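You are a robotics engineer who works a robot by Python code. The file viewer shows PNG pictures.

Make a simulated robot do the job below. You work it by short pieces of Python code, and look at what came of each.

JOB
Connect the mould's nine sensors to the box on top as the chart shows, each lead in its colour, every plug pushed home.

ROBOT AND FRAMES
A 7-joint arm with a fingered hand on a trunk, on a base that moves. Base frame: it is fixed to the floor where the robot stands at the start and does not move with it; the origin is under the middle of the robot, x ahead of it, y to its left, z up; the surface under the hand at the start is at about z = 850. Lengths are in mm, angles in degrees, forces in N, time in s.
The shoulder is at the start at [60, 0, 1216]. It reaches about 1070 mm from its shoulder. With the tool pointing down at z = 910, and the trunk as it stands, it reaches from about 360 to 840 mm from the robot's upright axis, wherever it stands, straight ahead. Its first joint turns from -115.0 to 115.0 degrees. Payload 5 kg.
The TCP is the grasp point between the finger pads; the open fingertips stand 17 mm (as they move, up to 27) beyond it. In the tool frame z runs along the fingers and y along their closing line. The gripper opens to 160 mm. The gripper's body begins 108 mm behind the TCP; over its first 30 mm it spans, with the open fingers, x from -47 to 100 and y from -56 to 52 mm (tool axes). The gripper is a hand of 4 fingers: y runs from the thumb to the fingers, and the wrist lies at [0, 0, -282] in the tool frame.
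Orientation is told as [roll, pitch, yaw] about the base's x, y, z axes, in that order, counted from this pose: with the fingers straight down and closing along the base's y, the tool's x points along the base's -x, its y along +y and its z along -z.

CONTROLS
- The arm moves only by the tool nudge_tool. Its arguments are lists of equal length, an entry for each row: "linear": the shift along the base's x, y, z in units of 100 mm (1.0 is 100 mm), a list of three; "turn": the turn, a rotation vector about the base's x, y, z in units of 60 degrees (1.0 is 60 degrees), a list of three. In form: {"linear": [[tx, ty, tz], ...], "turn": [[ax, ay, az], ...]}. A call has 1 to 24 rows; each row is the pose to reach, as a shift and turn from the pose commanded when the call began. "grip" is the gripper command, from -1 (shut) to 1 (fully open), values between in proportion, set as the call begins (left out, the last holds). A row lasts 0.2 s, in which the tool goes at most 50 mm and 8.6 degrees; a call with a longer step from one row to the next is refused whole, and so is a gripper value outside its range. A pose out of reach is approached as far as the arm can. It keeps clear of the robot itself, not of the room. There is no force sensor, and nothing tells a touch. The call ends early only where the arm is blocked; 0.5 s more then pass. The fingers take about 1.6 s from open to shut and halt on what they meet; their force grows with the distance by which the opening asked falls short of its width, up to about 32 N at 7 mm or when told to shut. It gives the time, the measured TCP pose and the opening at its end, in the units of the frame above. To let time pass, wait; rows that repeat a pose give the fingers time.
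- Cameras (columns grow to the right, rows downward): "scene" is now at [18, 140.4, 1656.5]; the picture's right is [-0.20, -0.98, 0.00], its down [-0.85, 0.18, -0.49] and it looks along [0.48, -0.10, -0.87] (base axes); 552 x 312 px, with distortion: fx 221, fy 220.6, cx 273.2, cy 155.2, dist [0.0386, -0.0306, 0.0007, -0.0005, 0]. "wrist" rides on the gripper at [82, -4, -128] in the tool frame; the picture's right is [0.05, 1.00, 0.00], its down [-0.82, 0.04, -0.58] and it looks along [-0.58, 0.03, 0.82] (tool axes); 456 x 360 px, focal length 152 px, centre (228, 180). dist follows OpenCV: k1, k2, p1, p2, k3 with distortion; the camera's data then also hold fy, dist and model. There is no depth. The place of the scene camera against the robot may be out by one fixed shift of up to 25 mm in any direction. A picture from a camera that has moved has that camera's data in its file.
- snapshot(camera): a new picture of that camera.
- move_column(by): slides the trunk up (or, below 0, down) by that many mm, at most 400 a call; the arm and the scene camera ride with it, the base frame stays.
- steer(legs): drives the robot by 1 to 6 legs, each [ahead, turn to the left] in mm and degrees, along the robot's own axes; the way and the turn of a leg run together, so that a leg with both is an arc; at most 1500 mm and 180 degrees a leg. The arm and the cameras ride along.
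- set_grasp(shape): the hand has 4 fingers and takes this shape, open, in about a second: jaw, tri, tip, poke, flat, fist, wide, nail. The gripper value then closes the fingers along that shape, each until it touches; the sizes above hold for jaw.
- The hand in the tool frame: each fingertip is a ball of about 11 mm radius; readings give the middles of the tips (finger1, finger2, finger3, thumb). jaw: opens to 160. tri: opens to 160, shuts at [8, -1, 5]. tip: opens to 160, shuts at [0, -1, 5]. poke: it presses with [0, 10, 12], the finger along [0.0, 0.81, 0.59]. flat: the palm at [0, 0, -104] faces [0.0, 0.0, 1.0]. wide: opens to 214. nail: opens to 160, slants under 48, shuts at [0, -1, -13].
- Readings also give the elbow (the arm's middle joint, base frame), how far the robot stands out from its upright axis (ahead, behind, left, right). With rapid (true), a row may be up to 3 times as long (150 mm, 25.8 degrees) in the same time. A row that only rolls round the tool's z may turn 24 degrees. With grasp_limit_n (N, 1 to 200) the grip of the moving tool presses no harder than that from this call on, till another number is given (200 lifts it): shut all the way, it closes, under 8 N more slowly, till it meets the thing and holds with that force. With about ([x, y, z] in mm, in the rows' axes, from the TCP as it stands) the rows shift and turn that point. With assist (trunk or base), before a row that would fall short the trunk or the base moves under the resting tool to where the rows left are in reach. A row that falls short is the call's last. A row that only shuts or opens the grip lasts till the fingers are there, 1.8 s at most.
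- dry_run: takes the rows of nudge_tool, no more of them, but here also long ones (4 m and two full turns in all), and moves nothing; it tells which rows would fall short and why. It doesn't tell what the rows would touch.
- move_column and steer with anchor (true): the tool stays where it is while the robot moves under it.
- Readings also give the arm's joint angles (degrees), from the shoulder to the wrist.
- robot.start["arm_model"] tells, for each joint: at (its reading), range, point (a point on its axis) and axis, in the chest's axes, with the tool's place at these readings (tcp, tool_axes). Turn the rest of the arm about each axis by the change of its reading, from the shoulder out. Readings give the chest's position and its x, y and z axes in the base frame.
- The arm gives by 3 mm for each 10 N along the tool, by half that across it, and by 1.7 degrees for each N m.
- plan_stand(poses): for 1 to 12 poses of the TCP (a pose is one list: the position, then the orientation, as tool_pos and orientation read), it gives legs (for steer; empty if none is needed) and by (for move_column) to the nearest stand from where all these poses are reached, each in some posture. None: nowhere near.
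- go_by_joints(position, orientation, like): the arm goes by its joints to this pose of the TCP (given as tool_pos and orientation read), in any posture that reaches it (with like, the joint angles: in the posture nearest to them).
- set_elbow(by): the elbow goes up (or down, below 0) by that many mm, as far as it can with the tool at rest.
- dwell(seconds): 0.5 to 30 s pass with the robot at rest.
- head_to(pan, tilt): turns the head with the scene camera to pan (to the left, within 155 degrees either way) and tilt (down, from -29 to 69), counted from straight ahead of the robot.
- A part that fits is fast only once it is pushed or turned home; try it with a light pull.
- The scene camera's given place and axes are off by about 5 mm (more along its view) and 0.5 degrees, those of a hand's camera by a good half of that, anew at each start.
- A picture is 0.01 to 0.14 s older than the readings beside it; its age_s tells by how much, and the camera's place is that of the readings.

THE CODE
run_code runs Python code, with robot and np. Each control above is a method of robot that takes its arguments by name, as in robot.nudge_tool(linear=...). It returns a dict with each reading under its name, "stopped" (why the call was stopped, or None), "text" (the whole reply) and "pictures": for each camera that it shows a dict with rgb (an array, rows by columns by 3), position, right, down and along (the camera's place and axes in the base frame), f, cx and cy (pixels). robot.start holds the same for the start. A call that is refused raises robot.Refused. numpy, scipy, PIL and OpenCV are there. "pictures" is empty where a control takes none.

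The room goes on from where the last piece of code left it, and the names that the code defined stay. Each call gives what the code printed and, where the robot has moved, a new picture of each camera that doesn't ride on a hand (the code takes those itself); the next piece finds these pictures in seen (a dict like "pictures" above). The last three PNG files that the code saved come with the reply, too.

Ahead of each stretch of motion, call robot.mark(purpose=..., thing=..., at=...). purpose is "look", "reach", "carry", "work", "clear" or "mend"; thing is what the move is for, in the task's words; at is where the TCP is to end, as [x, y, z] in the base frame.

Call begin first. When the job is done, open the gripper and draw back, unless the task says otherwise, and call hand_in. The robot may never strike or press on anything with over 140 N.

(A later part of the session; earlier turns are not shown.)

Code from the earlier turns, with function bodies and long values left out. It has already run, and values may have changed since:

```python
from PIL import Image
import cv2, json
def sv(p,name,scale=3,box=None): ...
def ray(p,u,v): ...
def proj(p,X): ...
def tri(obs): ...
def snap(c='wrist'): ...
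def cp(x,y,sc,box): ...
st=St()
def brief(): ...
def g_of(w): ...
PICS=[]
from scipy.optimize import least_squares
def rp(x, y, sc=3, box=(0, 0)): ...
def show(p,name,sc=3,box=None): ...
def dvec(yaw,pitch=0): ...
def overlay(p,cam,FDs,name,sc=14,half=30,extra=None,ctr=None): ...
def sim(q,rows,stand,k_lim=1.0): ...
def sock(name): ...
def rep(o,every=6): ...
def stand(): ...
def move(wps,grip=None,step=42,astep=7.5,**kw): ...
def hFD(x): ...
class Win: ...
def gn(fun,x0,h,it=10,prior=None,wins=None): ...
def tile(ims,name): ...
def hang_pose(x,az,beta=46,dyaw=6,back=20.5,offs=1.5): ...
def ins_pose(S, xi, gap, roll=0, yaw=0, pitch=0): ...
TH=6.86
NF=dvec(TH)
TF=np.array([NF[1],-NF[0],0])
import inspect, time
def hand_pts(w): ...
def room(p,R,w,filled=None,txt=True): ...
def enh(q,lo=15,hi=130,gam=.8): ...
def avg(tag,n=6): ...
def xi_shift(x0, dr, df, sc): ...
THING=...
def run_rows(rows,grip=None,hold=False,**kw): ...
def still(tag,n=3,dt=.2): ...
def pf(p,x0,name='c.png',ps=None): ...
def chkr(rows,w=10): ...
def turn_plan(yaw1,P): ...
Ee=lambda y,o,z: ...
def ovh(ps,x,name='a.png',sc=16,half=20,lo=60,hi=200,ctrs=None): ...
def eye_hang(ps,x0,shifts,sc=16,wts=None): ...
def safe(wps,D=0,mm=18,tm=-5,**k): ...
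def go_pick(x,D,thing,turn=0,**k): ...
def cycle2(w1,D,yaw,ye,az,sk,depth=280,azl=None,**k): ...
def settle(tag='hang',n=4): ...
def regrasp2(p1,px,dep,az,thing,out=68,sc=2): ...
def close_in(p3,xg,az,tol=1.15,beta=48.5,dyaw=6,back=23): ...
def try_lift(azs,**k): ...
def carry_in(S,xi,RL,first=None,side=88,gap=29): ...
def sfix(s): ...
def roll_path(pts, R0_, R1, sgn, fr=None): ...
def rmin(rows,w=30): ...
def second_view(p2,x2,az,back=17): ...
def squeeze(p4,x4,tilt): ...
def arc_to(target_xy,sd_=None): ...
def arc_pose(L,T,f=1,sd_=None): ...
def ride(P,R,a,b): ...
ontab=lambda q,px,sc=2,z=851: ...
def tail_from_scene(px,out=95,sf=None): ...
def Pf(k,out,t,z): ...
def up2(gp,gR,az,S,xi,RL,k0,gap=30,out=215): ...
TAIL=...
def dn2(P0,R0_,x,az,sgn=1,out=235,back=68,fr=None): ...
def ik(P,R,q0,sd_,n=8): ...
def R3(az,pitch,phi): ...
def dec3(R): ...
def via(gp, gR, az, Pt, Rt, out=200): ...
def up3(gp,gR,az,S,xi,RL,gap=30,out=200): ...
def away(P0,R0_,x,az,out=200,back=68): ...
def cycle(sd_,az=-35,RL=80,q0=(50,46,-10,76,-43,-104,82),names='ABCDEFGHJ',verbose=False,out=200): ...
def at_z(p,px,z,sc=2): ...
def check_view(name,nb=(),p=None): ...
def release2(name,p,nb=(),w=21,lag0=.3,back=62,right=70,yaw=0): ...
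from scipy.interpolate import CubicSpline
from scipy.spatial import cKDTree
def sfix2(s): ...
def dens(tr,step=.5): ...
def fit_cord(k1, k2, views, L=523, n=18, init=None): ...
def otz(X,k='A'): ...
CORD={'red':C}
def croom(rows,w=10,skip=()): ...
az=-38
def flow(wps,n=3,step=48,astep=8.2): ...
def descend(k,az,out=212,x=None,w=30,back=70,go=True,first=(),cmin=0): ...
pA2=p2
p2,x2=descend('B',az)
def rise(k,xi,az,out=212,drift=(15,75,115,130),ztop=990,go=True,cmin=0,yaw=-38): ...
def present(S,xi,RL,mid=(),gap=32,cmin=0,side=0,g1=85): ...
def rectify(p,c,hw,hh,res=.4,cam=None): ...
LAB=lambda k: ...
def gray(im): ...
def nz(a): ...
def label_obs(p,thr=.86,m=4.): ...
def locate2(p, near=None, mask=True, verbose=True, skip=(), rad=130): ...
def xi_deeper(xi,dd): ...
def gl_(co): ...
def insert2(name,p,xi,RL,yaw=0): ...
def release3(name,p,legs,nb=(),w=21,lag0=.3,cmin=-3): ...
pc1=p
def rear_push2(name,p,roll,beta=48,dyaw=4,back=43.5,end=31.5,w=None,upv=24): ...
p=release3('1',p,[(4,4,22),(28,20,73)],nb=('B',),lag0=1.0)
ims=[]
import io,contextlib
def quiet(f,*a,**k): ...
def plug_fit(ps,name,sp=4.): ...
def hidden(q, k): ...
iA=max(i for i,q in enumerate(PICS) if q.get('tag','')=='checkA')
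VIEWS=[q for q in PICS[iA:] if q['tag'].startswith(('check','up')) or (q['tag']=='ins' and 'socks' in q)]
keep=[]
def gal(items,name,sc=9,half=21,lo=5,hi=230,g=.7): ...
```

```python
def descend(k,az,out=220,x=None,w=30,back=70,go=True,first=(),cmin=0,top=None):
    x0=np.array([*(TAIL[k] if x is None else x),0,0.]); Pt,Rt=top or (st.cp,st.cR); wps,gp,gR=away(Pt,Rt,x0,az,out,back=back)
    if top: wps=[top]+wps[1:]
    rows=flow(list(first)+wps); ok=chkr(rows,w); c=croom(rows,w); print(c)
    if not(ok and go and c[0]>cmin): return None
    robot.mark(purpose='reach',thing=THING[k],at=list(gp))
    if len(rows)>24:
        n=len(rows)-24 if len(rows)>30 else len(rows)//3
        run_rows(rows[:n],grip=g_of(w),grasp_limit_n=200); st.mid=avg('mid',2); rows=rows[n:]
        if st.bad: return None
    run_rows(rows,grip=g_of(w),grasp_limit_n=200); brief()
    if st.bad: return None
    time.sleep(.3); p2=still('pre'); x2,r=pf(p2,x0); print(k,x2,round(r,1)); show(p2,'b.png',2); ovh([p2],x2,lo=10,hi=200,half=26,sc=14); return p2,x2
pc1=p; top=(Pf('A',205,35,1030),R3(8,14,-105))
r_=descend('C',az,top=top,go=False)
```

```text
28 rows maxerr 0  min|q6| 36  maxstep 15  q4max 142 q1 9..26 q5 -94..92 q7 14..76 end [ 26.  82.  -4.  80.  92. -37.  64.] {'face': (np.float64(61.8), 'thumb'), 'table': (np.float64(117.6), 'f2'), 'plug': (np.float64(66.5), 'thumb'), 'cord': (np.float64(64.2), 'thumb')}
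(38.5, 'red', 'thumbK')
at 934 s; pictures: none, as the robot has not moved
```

```python
robot.mark(purpose='reach',thing=THING['C'],at=list(TAIL['C']))
top=(Pf('A',215,45,1000),R3(2,17,-92))
rows=flow([(Pf('A',170,35,1075),R3(14,28,-125)),top],n=2)
if chkr(rows,30) and croom(rows,30)[0]>5:
    run_rows(rows,grip=g_of(30),grasp_limit_n=200); brief(); p=avg('up',2); locate2(p); show(p,'a.png',2); pm=p
```

```text
11 rows maxerr 0  min|q6| 22  maxstep 21  q4max 138 q1 8..20 q5 -96..-6 q7 17..62 end [ 10.  -1. -38. 138.  -6. -35.  17.] {'face': (np.float64(67.1), 'thumb'), 'table': (np.float64(170.1), 'thumb'), 'plug': (np.float64(70.2), 'thumb'), 'cord': (np.float64(66.8), 'thumb')}
t 936.2 pos [72.0, -287.0, 999.1] ori [73.0, -2.1, -87.2] w 30.2 cmd-meas [2.1 1.3 0.9] q [10.4, -1.5, -38.0, 138.0, -6.7, -35.4, 17.2] stop None
marks 2(-0.1,0.0) 3(0.0,-0.1) corr [-0.02 -1.3   1.26] sd [0.76 0.71 0.76]
at 936 s; pictures: scene, a.png
```

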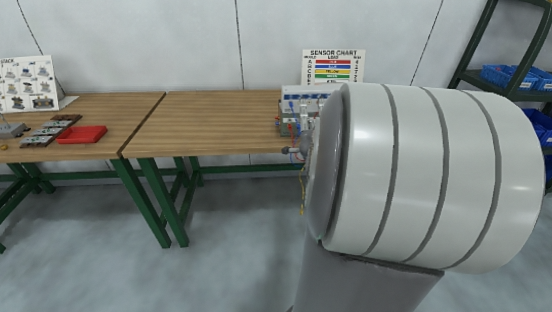

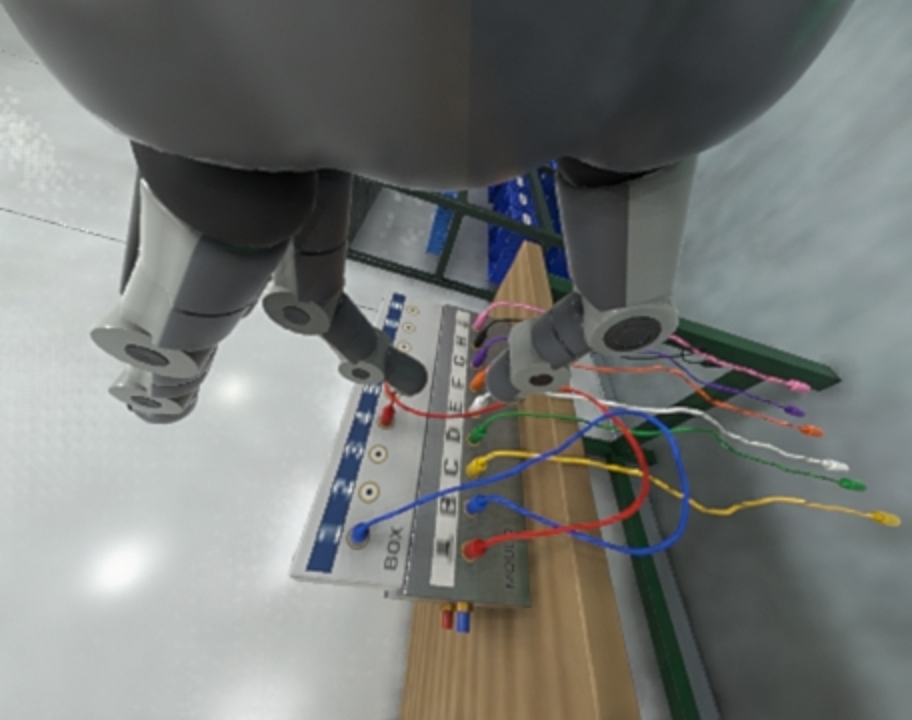

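```python
def fit_cord(k1,k2,views,L=523,n=18,init=None,bulge=(-120,-130)):
    A,B=sock(k1)-39*NF,sock(k2)-39*NF; u=np.linspace(0,1,n)
    X0=A+(B-A)*u[:,None]+np.sin(np.pi*u)[:,None]*(bulge[0]*NF+[0,0,bulge[1]]) if init is None else init
    T=[(c,dens(t),w) for c,t,w in views]; uu=np.linspace(0,1,260)
    def cur(x): X=np.r_[[A],x.reshape(-1,3),[B]]; return X,CubicSpline(u,X,bc_type=((1,-NF*L),(1,NF*L)))(uu)
    def f(x,wi):
        X,C=cur(x); r=[(np.linalg.norm(np.diff(X,axis=0),axis=1)-L/(n-1))*.25,np.diff(X,2,axis=0).ravel()*.06]
        for c,t,whole in T:
            uv=proj(c,C); uv[(C-c['position'])@c['along']<15]=1e4; sc_=1 if whole else .4
            uvd=np.concatenate([uv[:-1]+(uv[1:]-uv[:-1])*a for a in (0,.25,.5,.75)])
            r.append(wi*sc_*cKDTree(uvd).query(t[::max(1,len(t)//40)])[0])
            if whole: r.append(wi*cKDTree(t).query(uv[::6])[0])
        return np.concatenate(r)
    x=X0[1:-1].ravel()
    if init is None and T[0][2]:   # start on the rays of the first trace
        t=T[0][1]; c=T[0][0]; idx=np.linspace(0,len(t)-1,n).astype(int)
        X1=np.array([(lambda o,d:o+d*((X0[i]-o)@d))(*ray(c,*t[j])) for i,j in enumerate(idx)]); x=X1[1:-1].ravel()
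    for wi in (.3,1): x=least_squares(f,x,args=(wi,),loss='soft_l1',diff_step=1e-3,max_nfev=40).x
    print('rms',np.std(f(x,1)).round(2)); return cur(x)
W_=lambda L:[rp(*a,2) for a in L]
t1=W_([(372,527),(420,503),(480,483),(535,460),(580,432),(620,412),(652,415),(675,445),(686,495),(678,535),(650,552),(610,547),(565,528),(520,506),(490,501)])
t2=W_([(478,490),(485,530),(510,580),(550,645),(597,716)]); t3=W_([(596,618),(606,660),(608,715)])
X,C=fit_cord('1','B',[(pm['cam'],t1,True),(pc1['cam'],t2,False),(pc1['cam'],t3,False)]); print(otz(X).T); CORD['blue']=C
wps,gp,gR=away(st.cp,st.cR,[*TAIL['C'],0,0],az,222); rows=flow(wps[1:]); chkr(rows,30); print(croom(rows,30))
```

```text
rms 0.51
[[  39.   67.   90.  104.  119.  139.  159.  176.  187.  184.  172.  159.  144.  124.  104.   85.   63.   39.]
 [  -0.    2.   10.   20.   29.   38.   50.   65.   74.   68.   46.   19.   -4.   -5.    6.   20.   31.   40.]
 [1024. 1011.  994.  968.  943.  921.  901.  881.  854.  826.  810.  807.  820.  841.  862.  881.  899.  914.]]
19 rows maxerr 0  min|q6| 35  maxstep 11  q4max 141 q1 6..23 q5 -1..94 q7 17..77 end [ 23.  83.  -7.  79.  94. -35.  63.] {'face': (np.float64(100.6), 'thumbP'), 'table': (np.float64(120.8), 'f2'), 'plug': (np.float64(160.6), 'f1'), 'cord': (np.float64(119.1), 'f1')}
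(16.6, 'blue', 'f2')
at 936 s; pictures: none, as the robot has not moved
```

```python
def descend2(k,az,out=245,x=None,w=30,back=70,go=True,cmin=12,first=(),tm=None):
    # from a pose in front of the loops down to a hanging plug
    x0=np.array([*(TAIL[k] if x is None else x),0,0.]); gp,gR=hang_pose(x0,az,beta=48.5,dyaw=6,back=21.5,offs=.7); pre=gp-back*dvec(az)+[0,0,-2]
    Pt,Rt=first[-1][:2] if first else (st.cp,st.cR); a,b=dec3(gR),dec3(Rt); O=lambda sa,sp,sr:R3(a[0]+(b[0]-a[0])*sa,a[1]+(b[1]-a[1])*sp,a[2]+(b[2]-a[2])*sr)
    t0=(gp-sock('A'))@TF-30; t1=(Pt-sock('A'))@TF
    wps=[(Pf('A',out,t0+(t1-t0)*.75,890),O(.55,.8,.72)),(Pf('A',out,t0+(t1-t0)*.4,750),O(.2,.65,.4)),(Pf('A',195,t0,gp[2]+165),O(.02,.35,.1)),(pre,gR)]
    rows=flow(list(first)+wps); ok=chkr(rows,w); c=croom(rows,w); print(c)
    if not(ok and go and c[0]>cmin): return None
    robot.mark(purpose='reach',thing=THING[k],at=list(gp))
    run_rows(rows,grip=g_of(w),grasp_limit_n=200); brief()
    if st.bad: return None
    time.sleep(.3); p2=still('pre'); x2,r=pf(p2,x0); print(k,x2,round(r,1)); show(p2,'b.png',2); ovh([p2],x2,lo=10,hi=200,half=26,sc=14); return p2,x2
pB2=p2; az=-40; r_=descend2('C',az)
if r_: p2,x2=r_
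```

```text
19 rows maxerr 0  min|q6| 35  maxstep 13  q4max 142 q1 2..22 q5 -0..100 q7 14..73 end [ 22.  83.  -8.  78. 100. -35.  61.] {'face': (np.float64(97.8), 'thumbP'), 'table': (np.float64(124.9), 'body'), 'plug': (np.float64(168.5), 'f1'), 'cord': (np.float64(129.5), 'f2')}
(41.6, 'blue', 'f2')
t 940.5 pos [145.2, -263.3, 397.7] ori [7.9, 41.3, 145.2] w 30.2 cmd-meas [ 2.2   2.53 -1.88] q [21.2, 82.8, -9.4, 78.6, 100.2, -33.5, 60.9] stop None
motion 0.02
C [ 212.07 -314.64  368.73   -1.18    3.34] 6.4
at 940 s; pictures: scene, c.png, b.png, a.png
```

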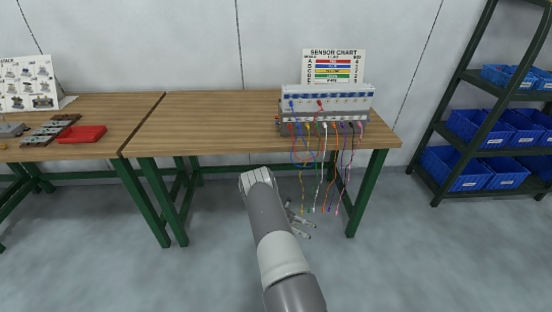

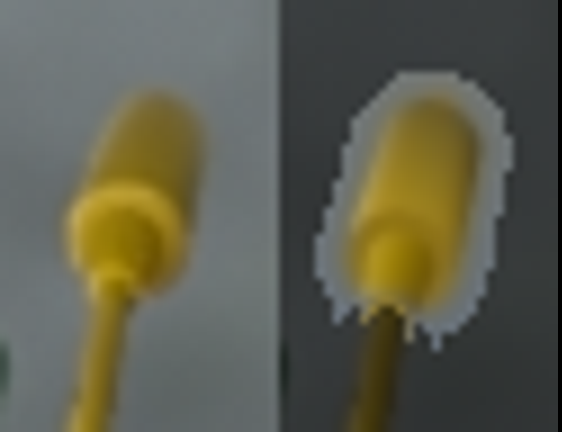

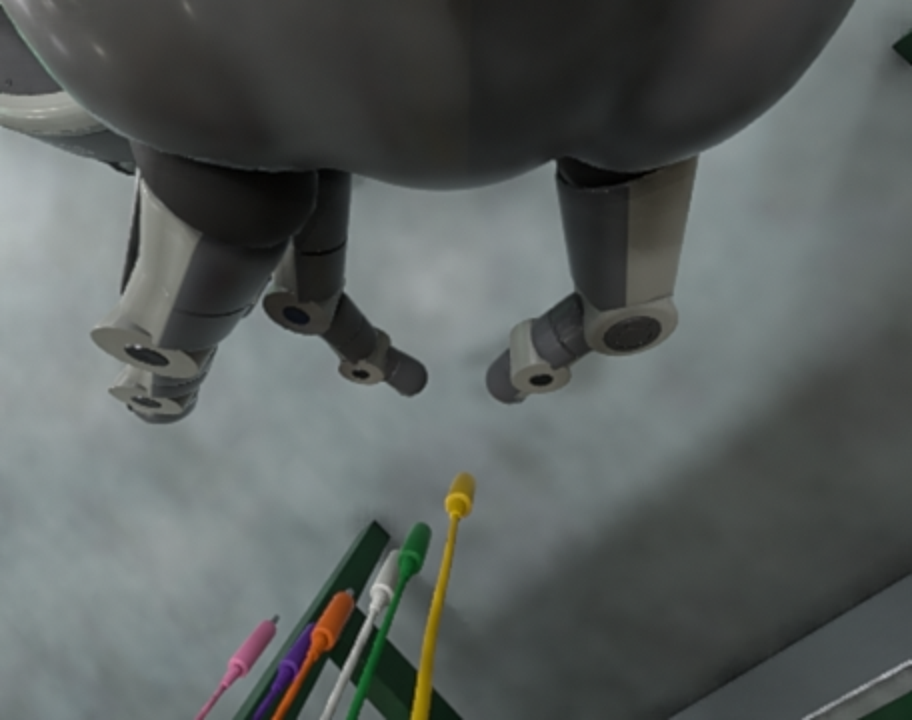

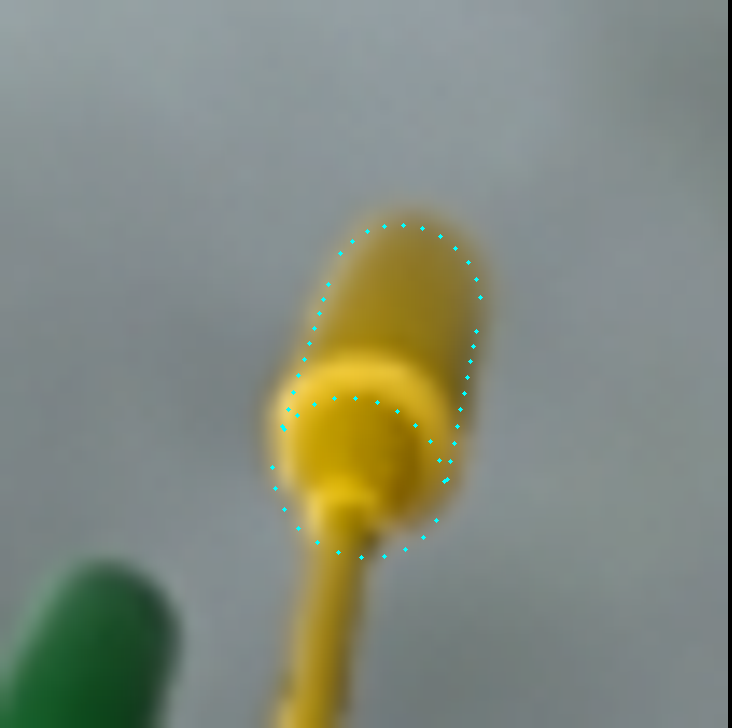

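```python
def eye1(p,x,dr,df,z,sc=14):
    F0,d0=hFD(x); tg=(proj(p['cam'],F0-28*d0)[0]-np.array(dr)/sc,proj(p['cam'],F0)[0]-np.array(df)/sc)
    def f(y):
        F,d=hFD(np.r_[y[:2],z,y[2:]]); return np.r_[proj(p['cam'],F-28*d)[0]-tg[0],proj(p['cam'],F)[0]-tg[1]]
    y=least_squares(f,np.r_[x[:2],x[3:]]).x; return np.r_[y[:2],z,y[2:]]
xe=eye1(p2,x2,(0,-36),(7,-12),386); print(xe); ovh([pA2,pB2,p2],xe,lo=10,hi=200)
```

```text
[ 203.86 -305.29  386.      4.62   -0.55]
at 940 s; pictures: a.png
```

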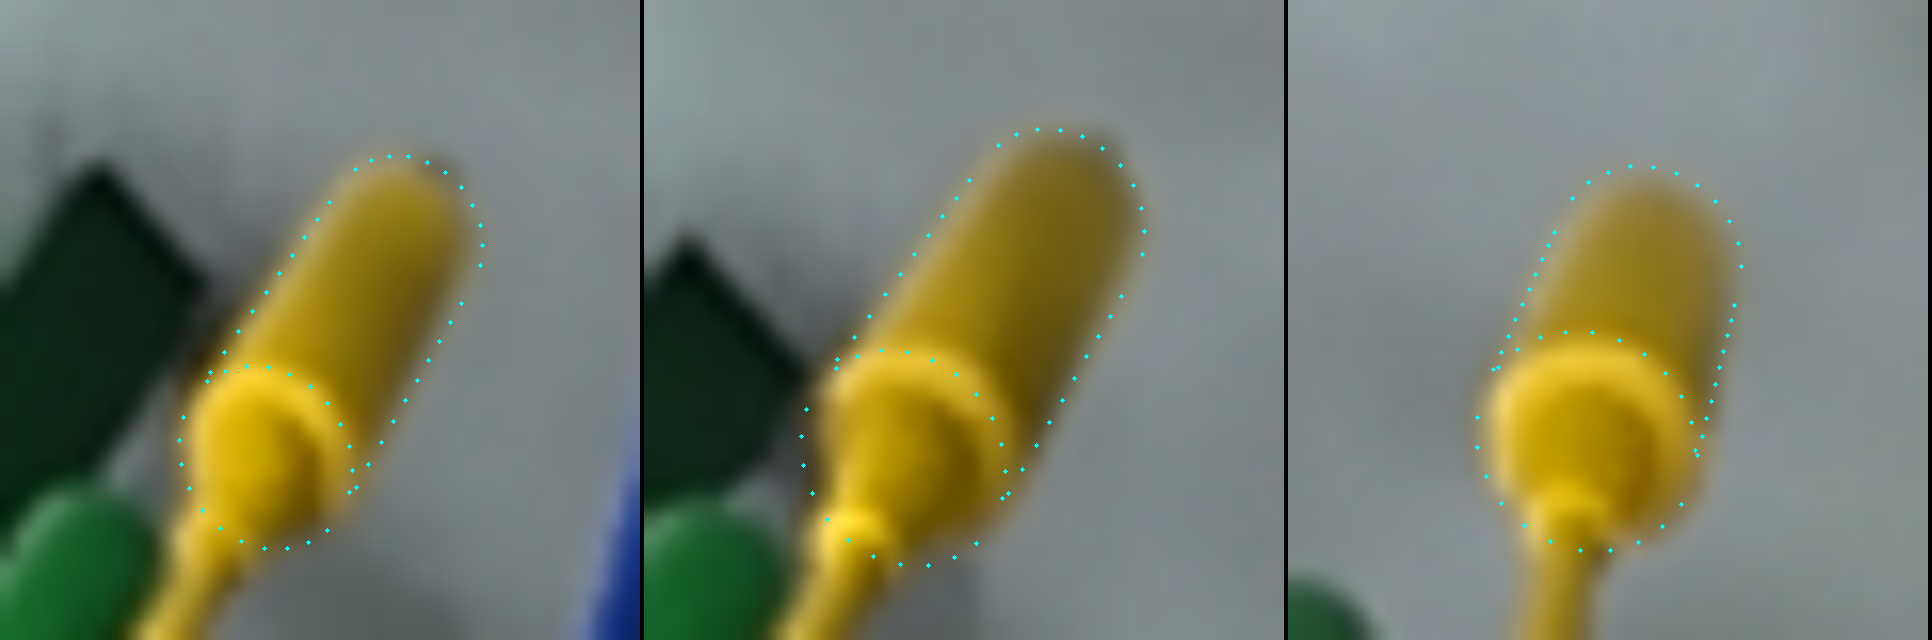

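```python
def step_in(p2,x,az,back=17,gb=20):
    gp,gR=hang_pose(x,az,beta=48.5,dyaw=6,back=gb,offs=.7); off=st.cp-p2['meas']
    move([(gp+off-back*dvec(az),gR,14)]); p3=avg('pre2',3); x3,r=pf(p3,x); print('view3',x3,round(r,1)); ovh([p2,p3],x,lo=10,hi=200); return p3,x3
xe[3:]=[3.5,0]; p3,x3=step_in(p2,xe,az); brief()
```

```text
view3 [ 205.45 -306.41  379.93   -1.39    3.17] 5.2
t 941.7 pos [189.2, -289.0, 395.0] ori [5.2, 43.7, 143.6] w 30.2 cmd-meas [-0.54 -1.83 -0.81] q [24.2, 86.1, -10.9, 71.5, 98.5, -31.7, 59.7] stop None
at 942 s; pictures: scene, c.png, a.png
```

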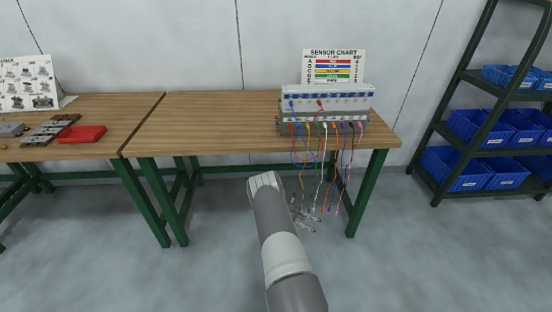

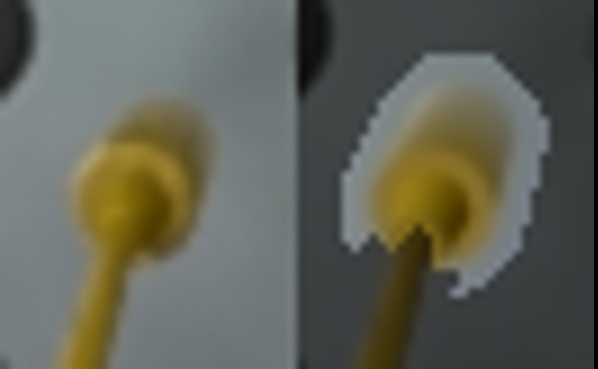

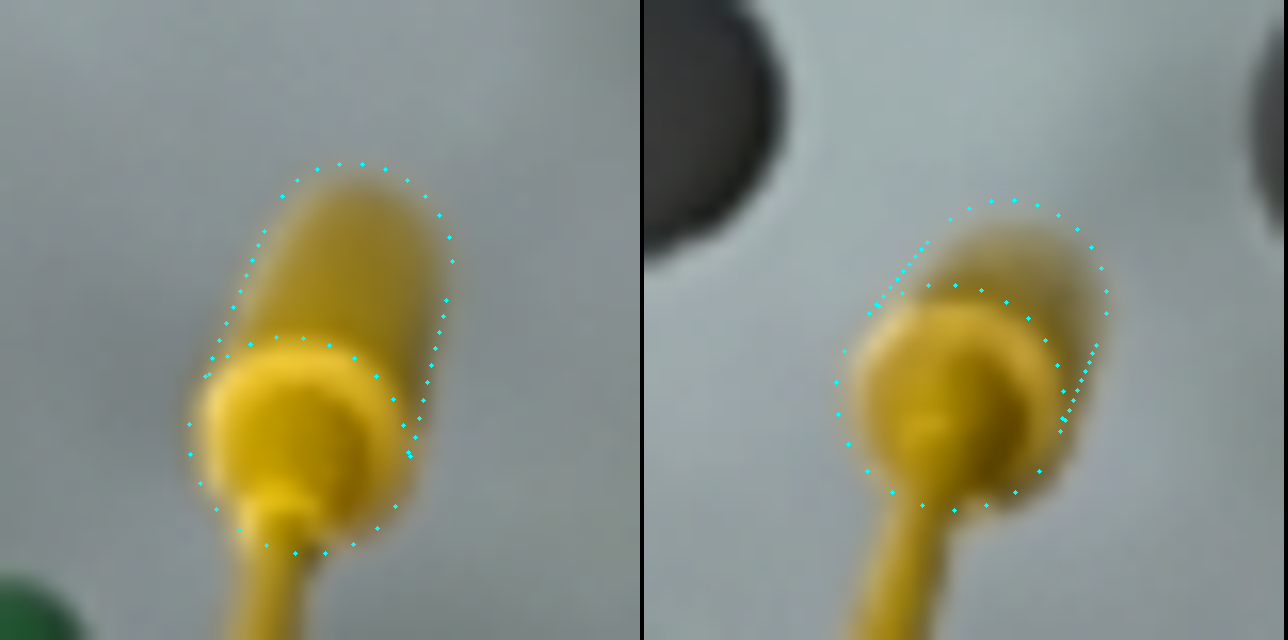

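```python
xg=eye_hang([p2,p3],xe,[((3,2),(0,8)),((10,10),(2,15))],wts=[.6,1]); print(xg)
xg[2]=xg[2]; p5,x4,xi=close_in(p3,xg,az,back=19.5)
```

```text
res [-0.19  0.01 -0.06 -0.01  0.11 -0.    0.03  0.01]
[ 205.15 -306.17  383.98    3.7    -1.12]
[ 206.16 -307.81  383.98    0.25    0.58] {'back': 18.1, 'pinch_left': 0.3, 'pinch_up': 1.8, 'beta': 45.0, 'dyaw': 4.8}
t 944.5 pos [200.8, -305.4, 392.3] ori [5.9, 44.7, 143.9] w 11.2 cmd-meas [ 0.56  0.14 -0.19] q [25.7, 87.9, -11.1, 68.1, 99.2, -32.2, 57.6] stop None
[[29.1, 109.2, -3.1], [-0.1, 14.8, 5.9], [-30.0, 109.6, -2.6], [0.3, -15.5, 3.2]] apart 30.3
[ 2.47 -0.1   5.32 46.88  5.26]
at 944 s; pictures: scene, c.png, a.png
```

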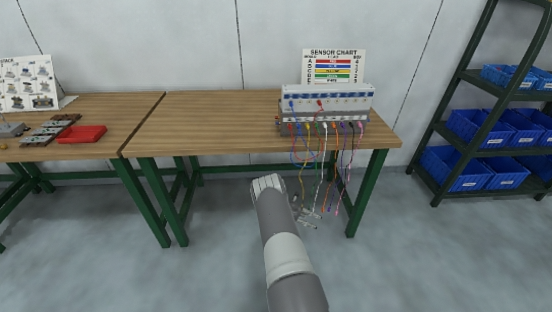

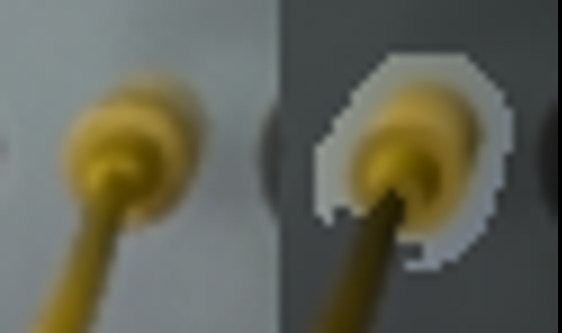

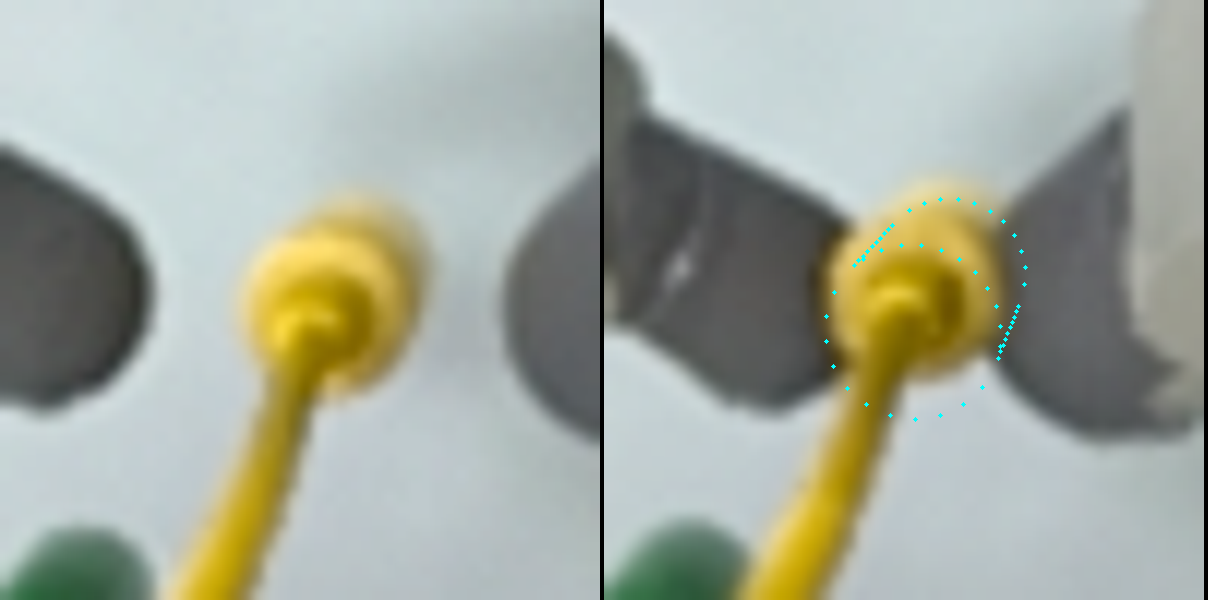

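```python
xi=xi_shift(xi,(-1,-41),(-5,-21),12); print(xi)
RL=60; S=sock('7'); p=rise('C',xi,az,out=205,drift=(60,150,190,195),ztop=1005,yaw=-32)
```

```text
[ 0.19  0.22  3.27 49.75  4.53]
23 rows maxerr 0  min|q6| 33  maxstep 7  q4max 128 q1 14..30 q5 2..100 q7 58..94 end [  30.   52.  -73.  112.    2. -123.   94.] {'face': (np.float64(61.6), 'thumbP'), 'table': (np.float64(96.4), 'f1'), 'plug': (np.float64(150.8), 'f1'), 'cord': (np.float64(103.3), 'f1')}
(60.9, 'blue', 'body')
t 949.4 pos [119.8, -510.9, 1003.4] ori [86.6, -10.5, -74.3] w 11.3 cmd-meas [-0.35 -1.01  1.6 ] q [29.6, 52.5, -72.5, 112.6, 2.1, -122.3, 93.7] stop None
at 950 s; pictures: scene, a.png
```

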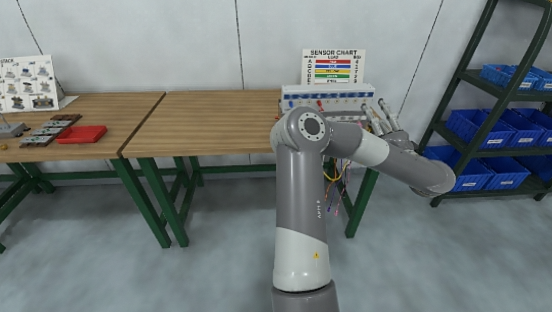

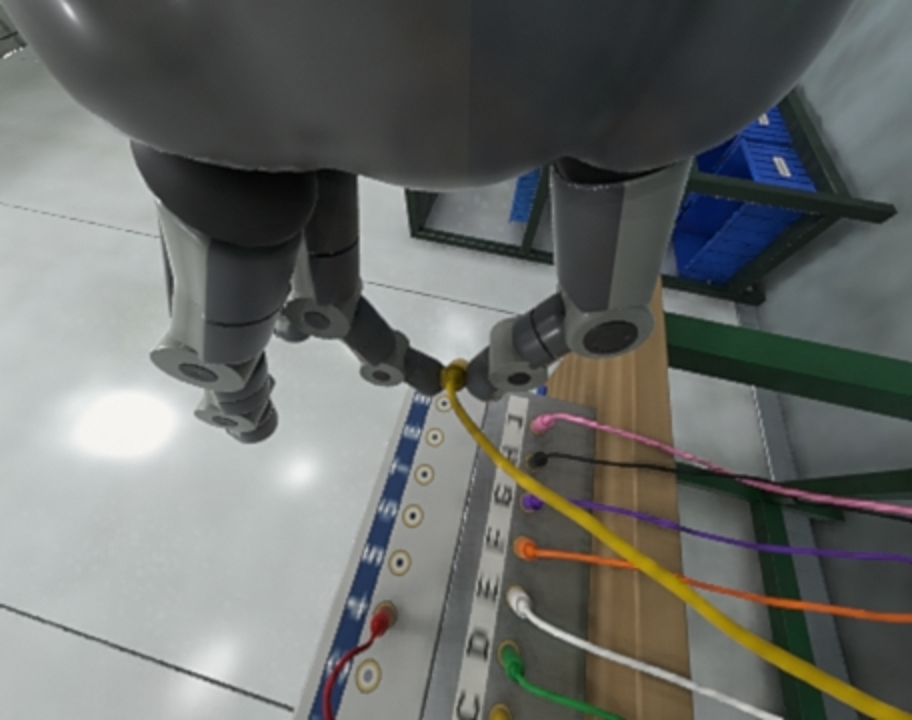

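```python
print(st.r['elbow'])
o=sim(st.r['joint angles'],flow([ins_pose(S,xi,85,RL),ins_pose(S,xi,-3,RL)]),stand()); print(rep(o),o[-1][2].round())
p=present(S,xi,RL,side=6)
```

```text
[-204.9, -228.0, 1179.3]
maxerr 0  min|q6| 119  maxstep 11  q4max 110 q1 31..52 q5 -6..2 q7 94..103 end [  52.   69.  -69.   45.   -5. -119.  103.] [-170. -360. 1078.]
11 rows maxerr 0  min|q6| 123  maxstep 9  q4max 111 q1 31..49 q5 -6..2 q7 94..101 end [  49.   65.  -68.   57.   -5. -126.  101.] {'face': (np.float64(40.3), 'thumb'), 'table': (np.float64(124.2), 'thumbP'), 'plug': (np.float64(77.0), 'thumbM'), 'cord': (np.float64(73.1), 'thumbP')}
(72.8, 'red', 'f1')
t 952.2 pos [255.5, -462.7, 1024.3] ori [72.6, -25.2, -37.7] w 11.3 cmd-meas [1.66 0.43 0.88] q [48.8, 64.7, -67.1, 57.3, -5.7, -126.0, 101.1] stop None
marks L2(0.3,-0.1) L3(-0.2,-0.1) L4(-0.0,-0.1) L5(-0.1,-0.0) L8(0.1,-0.0) L9(0.1,-0.0) LB(-1.1,0.0) LC(-0.1,-0.0) LD(0.1,0.0) LE(-0.0,0.0) LF(-0.2,0.1) LG(-0.0,0.1) LH(-0.1,0.1) 5(-0.0,-0.0) 6(-0.1,0.2) 8(0.1,0.2) 9(0.0,-0.0) corr [ 1.04 -1.4  -0.32] sd [0.25 0.16 0.15]
{'gap': 32.7, 'tip_right': 1.45, 'tip_up': 0.05, 'yaw': -0.1, 'pitch': 0.1} lag n,t,z [ 0.7 -1.4 -0. ] w 11.3 [-0.2, 14.2, 5.2] [0.3, -15.5, 3.2] dR [ 0.01 -0.08 -0.14]
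at 953 s; pictures: scene, a.png, b.png
```

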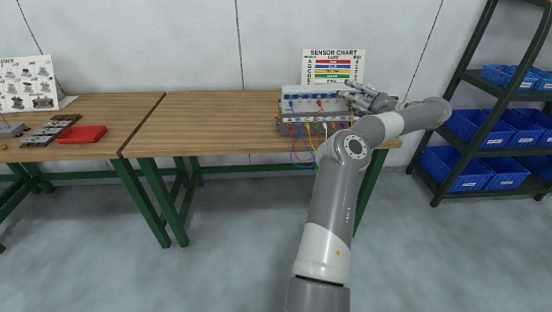

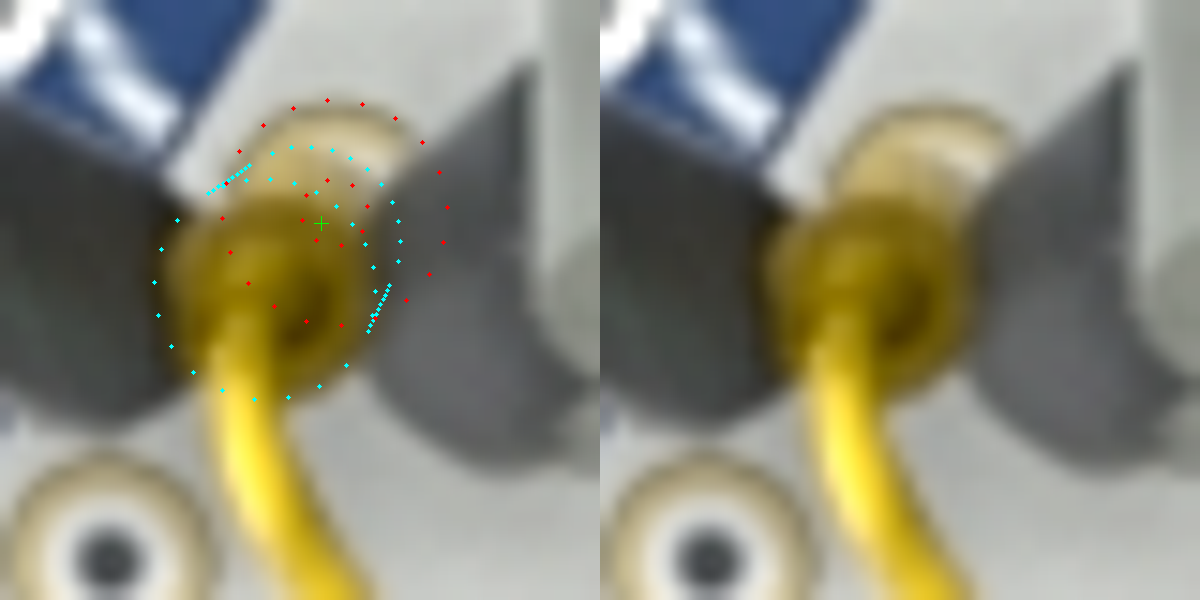

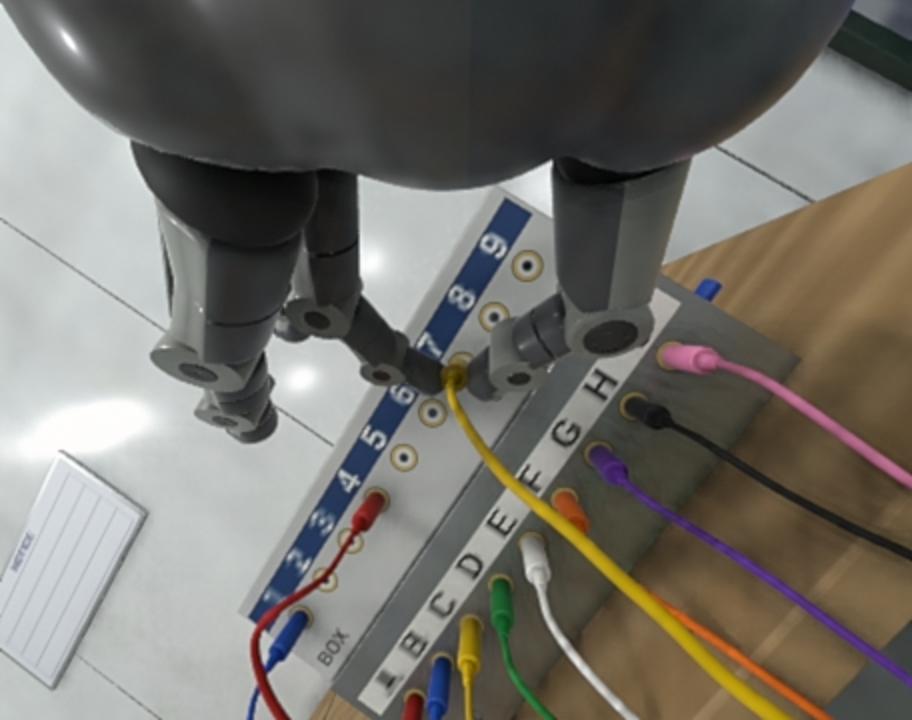

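```python
xi=xi_shift(xi,(4,8),(-2,4),15); print(xi)
p=insert2('7',p,xi,RL); brief()
```

```text
[ 0.56  0.06  3.56 49.35  3.64]
gap 16.5 tip [-0.3 -1.3] lag 0.3 -1.1 1.3 f3 23.3 yaw 0.1 pitch 0.0 [-0.2, 14.2, 5.2] [0.3, -15.5, 3.2]
gap 14.5 tip [0.1 0.6] lag -0.6 -1.2 0.9 f3 21.2 yaw 0.1 pitch 0.0 [-0.2, 14.2, 5.2] [0.3, -15.5, 3.2]
gap 7.2 tip [0.3 1. ] lag 0.6 -1.6 0.1 f3 13.9 yaw 0.2 pitch -0.1 [-0.2, 14.2, 5.2] [0.3, -15.5, 3.2]
gap 0.7 tip [0.2 0.6] lag 3.1 -1.9 0.3 f3 7.3 yaw 0.2 pitch -0.1 [-0.2, 14.2, 5.2] [0.3, -15.5, 3.2]
gap -0.1 tip [0.4 0.3] lag 7.3 -2.5 0.5 f3 6.5 yaw 0.4 pitch -0.1 [-0.2, 14.2, 5.2] [0.3, -15.5, 3.2]
t 958.0 pos [289.8, -458.4, 1025.3] ori [71.5, -24.6, -37.1] w 11.8 cmd-meas [6.31 2.37 1.16] q [53.0, 68.7, -67.7, 44.4, -7.0, -119.0, 103.4] stop None
at 958 s; pictures: scene, a.png
```

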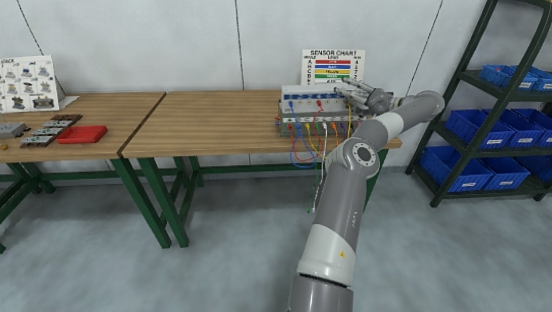

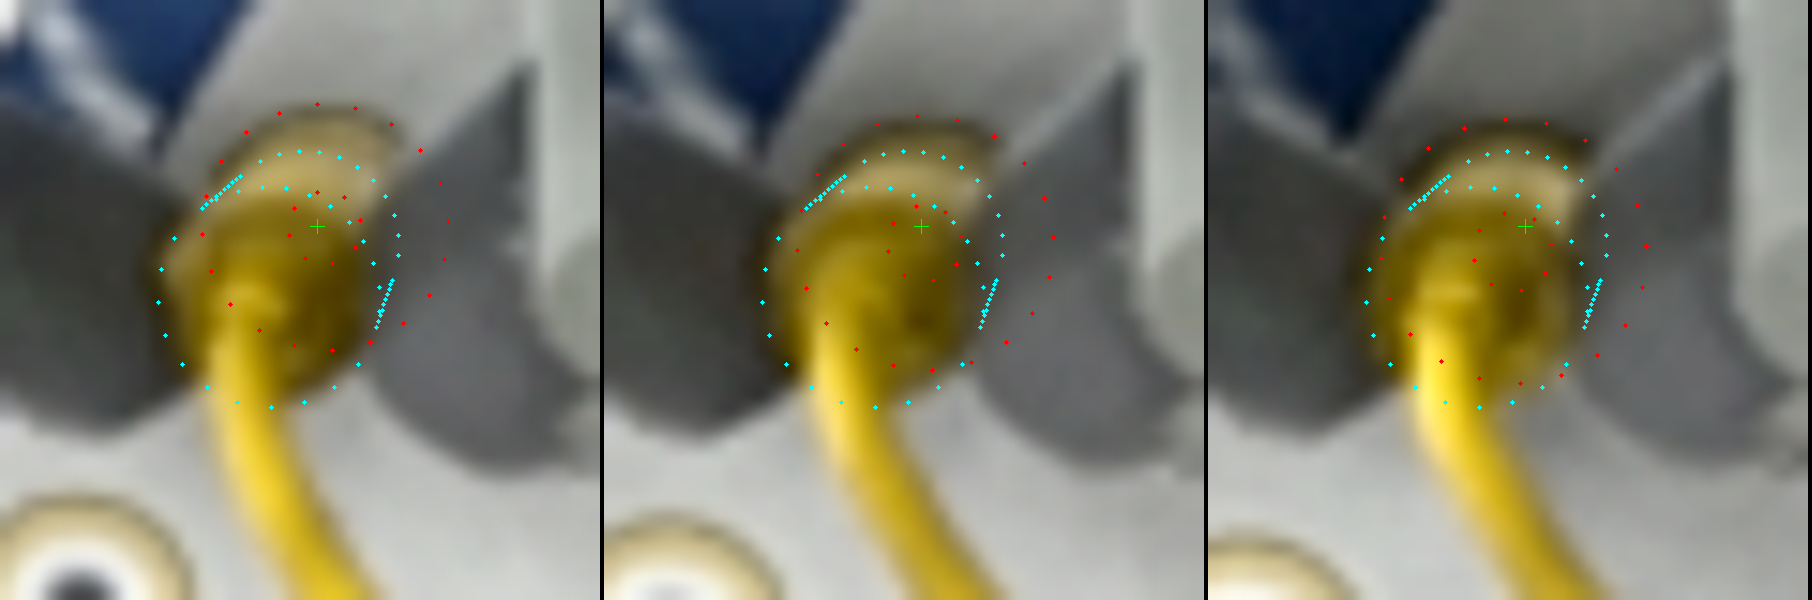

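```python
p=release3('7',p,[(18,18,10),(62,62,30)],nb=('4',),lag0=0)
s=snap('scene'); sv(s,'c.png',7,(265,75,385,225))
```

```text
(101.1, 'red', 'f1K') {'face': (13.7, 'thumb'), 'table': (126.2, 'thumbP'), 'plug': (66.0, 'thumbP'), 'cord': (66.1, 'thumbP')}
eased lag [ 0.8 -2.2  0.5] moved back 0.8
t 961.4 pos [233.4, -525.3, 1055.9] ori [72.0, -24.5, -37.5] w 21.1 cmd-meas [ 1.35 -0.56  0.56] q [60.0, 64.7, -64.3, 45.0, -6.0, -128.3, 108.1] stop None
marks L4(-0.6,-0.1) L5(-0.0,0.0) L6(0.0,-0.0) L7(0.0,-0.0) L8(0.1,-0.1) LE(0.7,0.1) LF(-0.3,0.1) LG(-0.1,0.1) LH(0.0,0.1) LJ(-0.1,0.1) 5(0.0,0.0) 6(-0.0,-0.0) 8(-0.0,-0.1) corr [ 0.2  -1.53  0.62] sd [0.45 0.3  0.29]
7 gap,right,up,yaw,pitch [ 3.98  0.02 -0.05  0.2  -0.26] rms 6.7
4 gap,right,up,yaw,pitch [-0.   -0.01 -0.    0.5  -1.29] rms 9.8
at 961 s; pictures: scene, a.png, b.png, c.png
```

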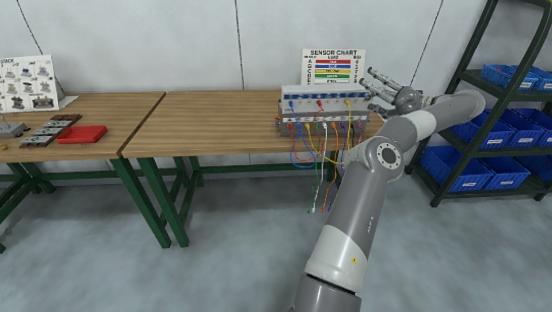

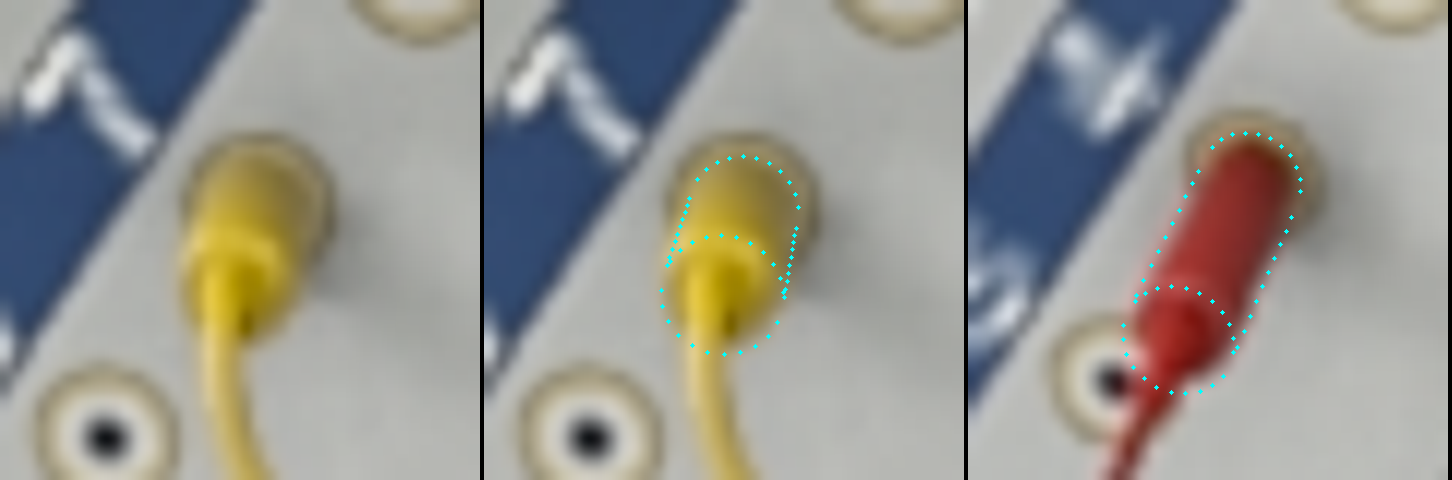

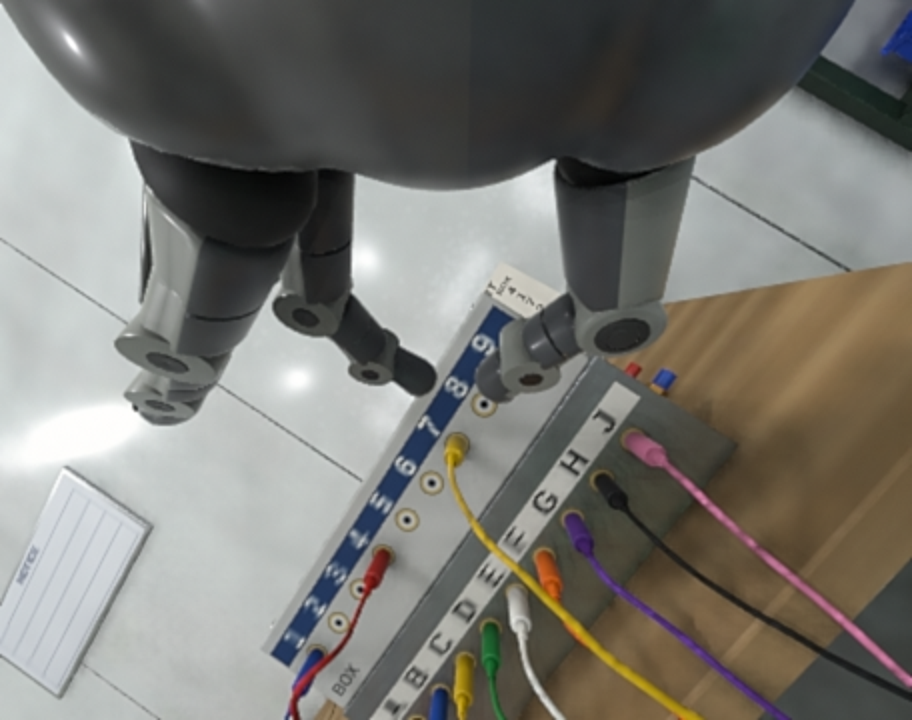

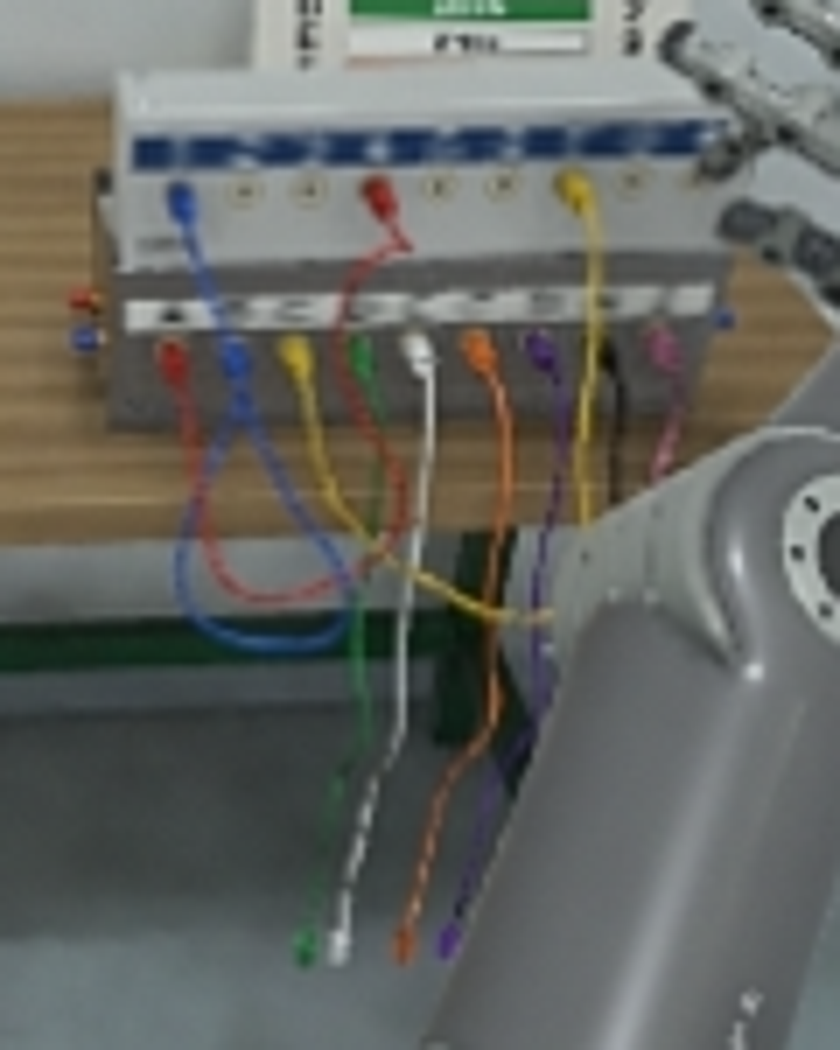

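```python
pc7=p; pC2=p2; sf=sfix2(s)
S_=lambda L,sc=7,box=(265,75):[cp(*a,sc,box) for a in L]
ty=S_([(586,208),(597,260),(594,340),(586,430),(584,520),(580,570),(568,603),(545,614),(495,612),(440,585),(390,555),(340,505),(315,440),(303,385)])
X,C=fit_cord('7','C',[(sf,ty,True),(pc7['cam'],W_([(452,470),(462,505),(490,548),(540,597),(610,655),(690,715)]),False),(pc7['cam'],W_([(463,700),(464,718)]),False)]); print(otz(X).T); CORD['yellow']=C
X,res=tri([(sf,*cp(305,947,7,(265,75))),(pC2['cam'],*rp(415,549,2))]); print(X,res)
xd,r=pf(pC2,[*X,0,0]); print(xd,r); xd,r=pf(pC2,[*X,0,0],ps=[pB2,pC2]); print(xd,r); ovh([pB2,pC2],xd,lo=10,hi=200)
for RL_ in (20,28,35,45,60,80,90):
    P,R=ins_pose(sock('2'),xi,0,RL_); print(RL_,croom([(P-g*NF,R) for g in (0,20,40,60,90)]),croom([(P,R)]),room(P,R,10),'|',room(P,R,21))
```

```text
rms 0.66
[[  39.   68.   90.  101.  109.  115.  126.  146.  170.  189.  191.  178.  157.  134.  108.   83.   59.   39.]
 [ 240.  239.  237.  237.  238.  240.  242.  239.  232.  210.  180.  154.  132.  113.   99.   90.   85.   80.]
 [1024. 1015.  994.  966.  937.  908.  880.  857.  841.  836.  839.  845.  850.  853.  860.  873.  892.  914.]]
[ 216.67 -349.11  389.38] [array([-0.1,  0.2]), array([ 0.1, -1.2])]
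[ 218.69 -353.48  380.25    1.07   -2.97] 4.440881170314808
[ 216.23 -346.33  394.29   -9.25   12.34] 10.342760003682416
20 (-11.2, 'red', 'thumbP') (4.3, 'red', 'thumbP') face -0.9 f3; table 157.6 thumb; plug 4.7 f2K; cord 6.0 thumbP; | face 7.9 thumb; table 155.1 thumb; plug 2.9 f2; cord 3.0 thumbP;
28 (-13.4, 'red', 'thumbP') (-1.1, 'red', 'thumbP') face 8.0 f3; table 155.1 thumbK; plug 9.0 f2K; cord -0.7 thumbP; | face 7.9 thumb; table 152.1 thumb; plug 4.9 f2; cord -3.9 thumbP;
35 (-10.6, 'red', 'thumbM') (-4.4, 'red', 'thumbP') face 8.5 thumb; table 151.4 thumbK; plug 10.1 thumbP; cord -4.8 thumbP; | face 7.9 thumb; table 148.9 thumbK; plug 7.0 f2; cord -8.7 thumbP;
45 (-11.6, 'red', 'thumbM') (1.3, 'red', 'thumbP') face 8.5 thumb; table 140.6 thumbP; plug 12.0 thumbP; cord -3.2 thumbP; | face 7.9 thumb; table 138.1 thumbP; plug 10.3 f2; cord -5.7 thumbP;
60 (-13.0, 'red', 'thumbM') (-9.1, 'red', 'body') face 8.5 thumb; table 125.1 thumbP; plug 16.0 f2; cord 5.8 thumbP; | face 7.9 thumb; table 121.9 thumbP; plug 15.8 f2; cord 5.4 thumbP;
80 (-14.3, 'red', 'body') (-14.3, 'red', 'body') face 8.5 thumb; table 108.4 thumbP; plug 21.1 f2; cord 15.5 body; | face 7.9 thumb; table 104.6 thumbP; plug 23.0 f2; cord 15.5 body;
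90 (-12.8, 'red', 'thumbP') (-11.3, 'red', 'body') face 8.5 thumb; table 102.3 thumbP; plug 23.6 f2; cord 8.4 body; | face 7.9 thumb; table 98.4 thumbP; plug 26.5 f2; cord 8.4 body;
at 961 s; pictures: c.png, a.png
```

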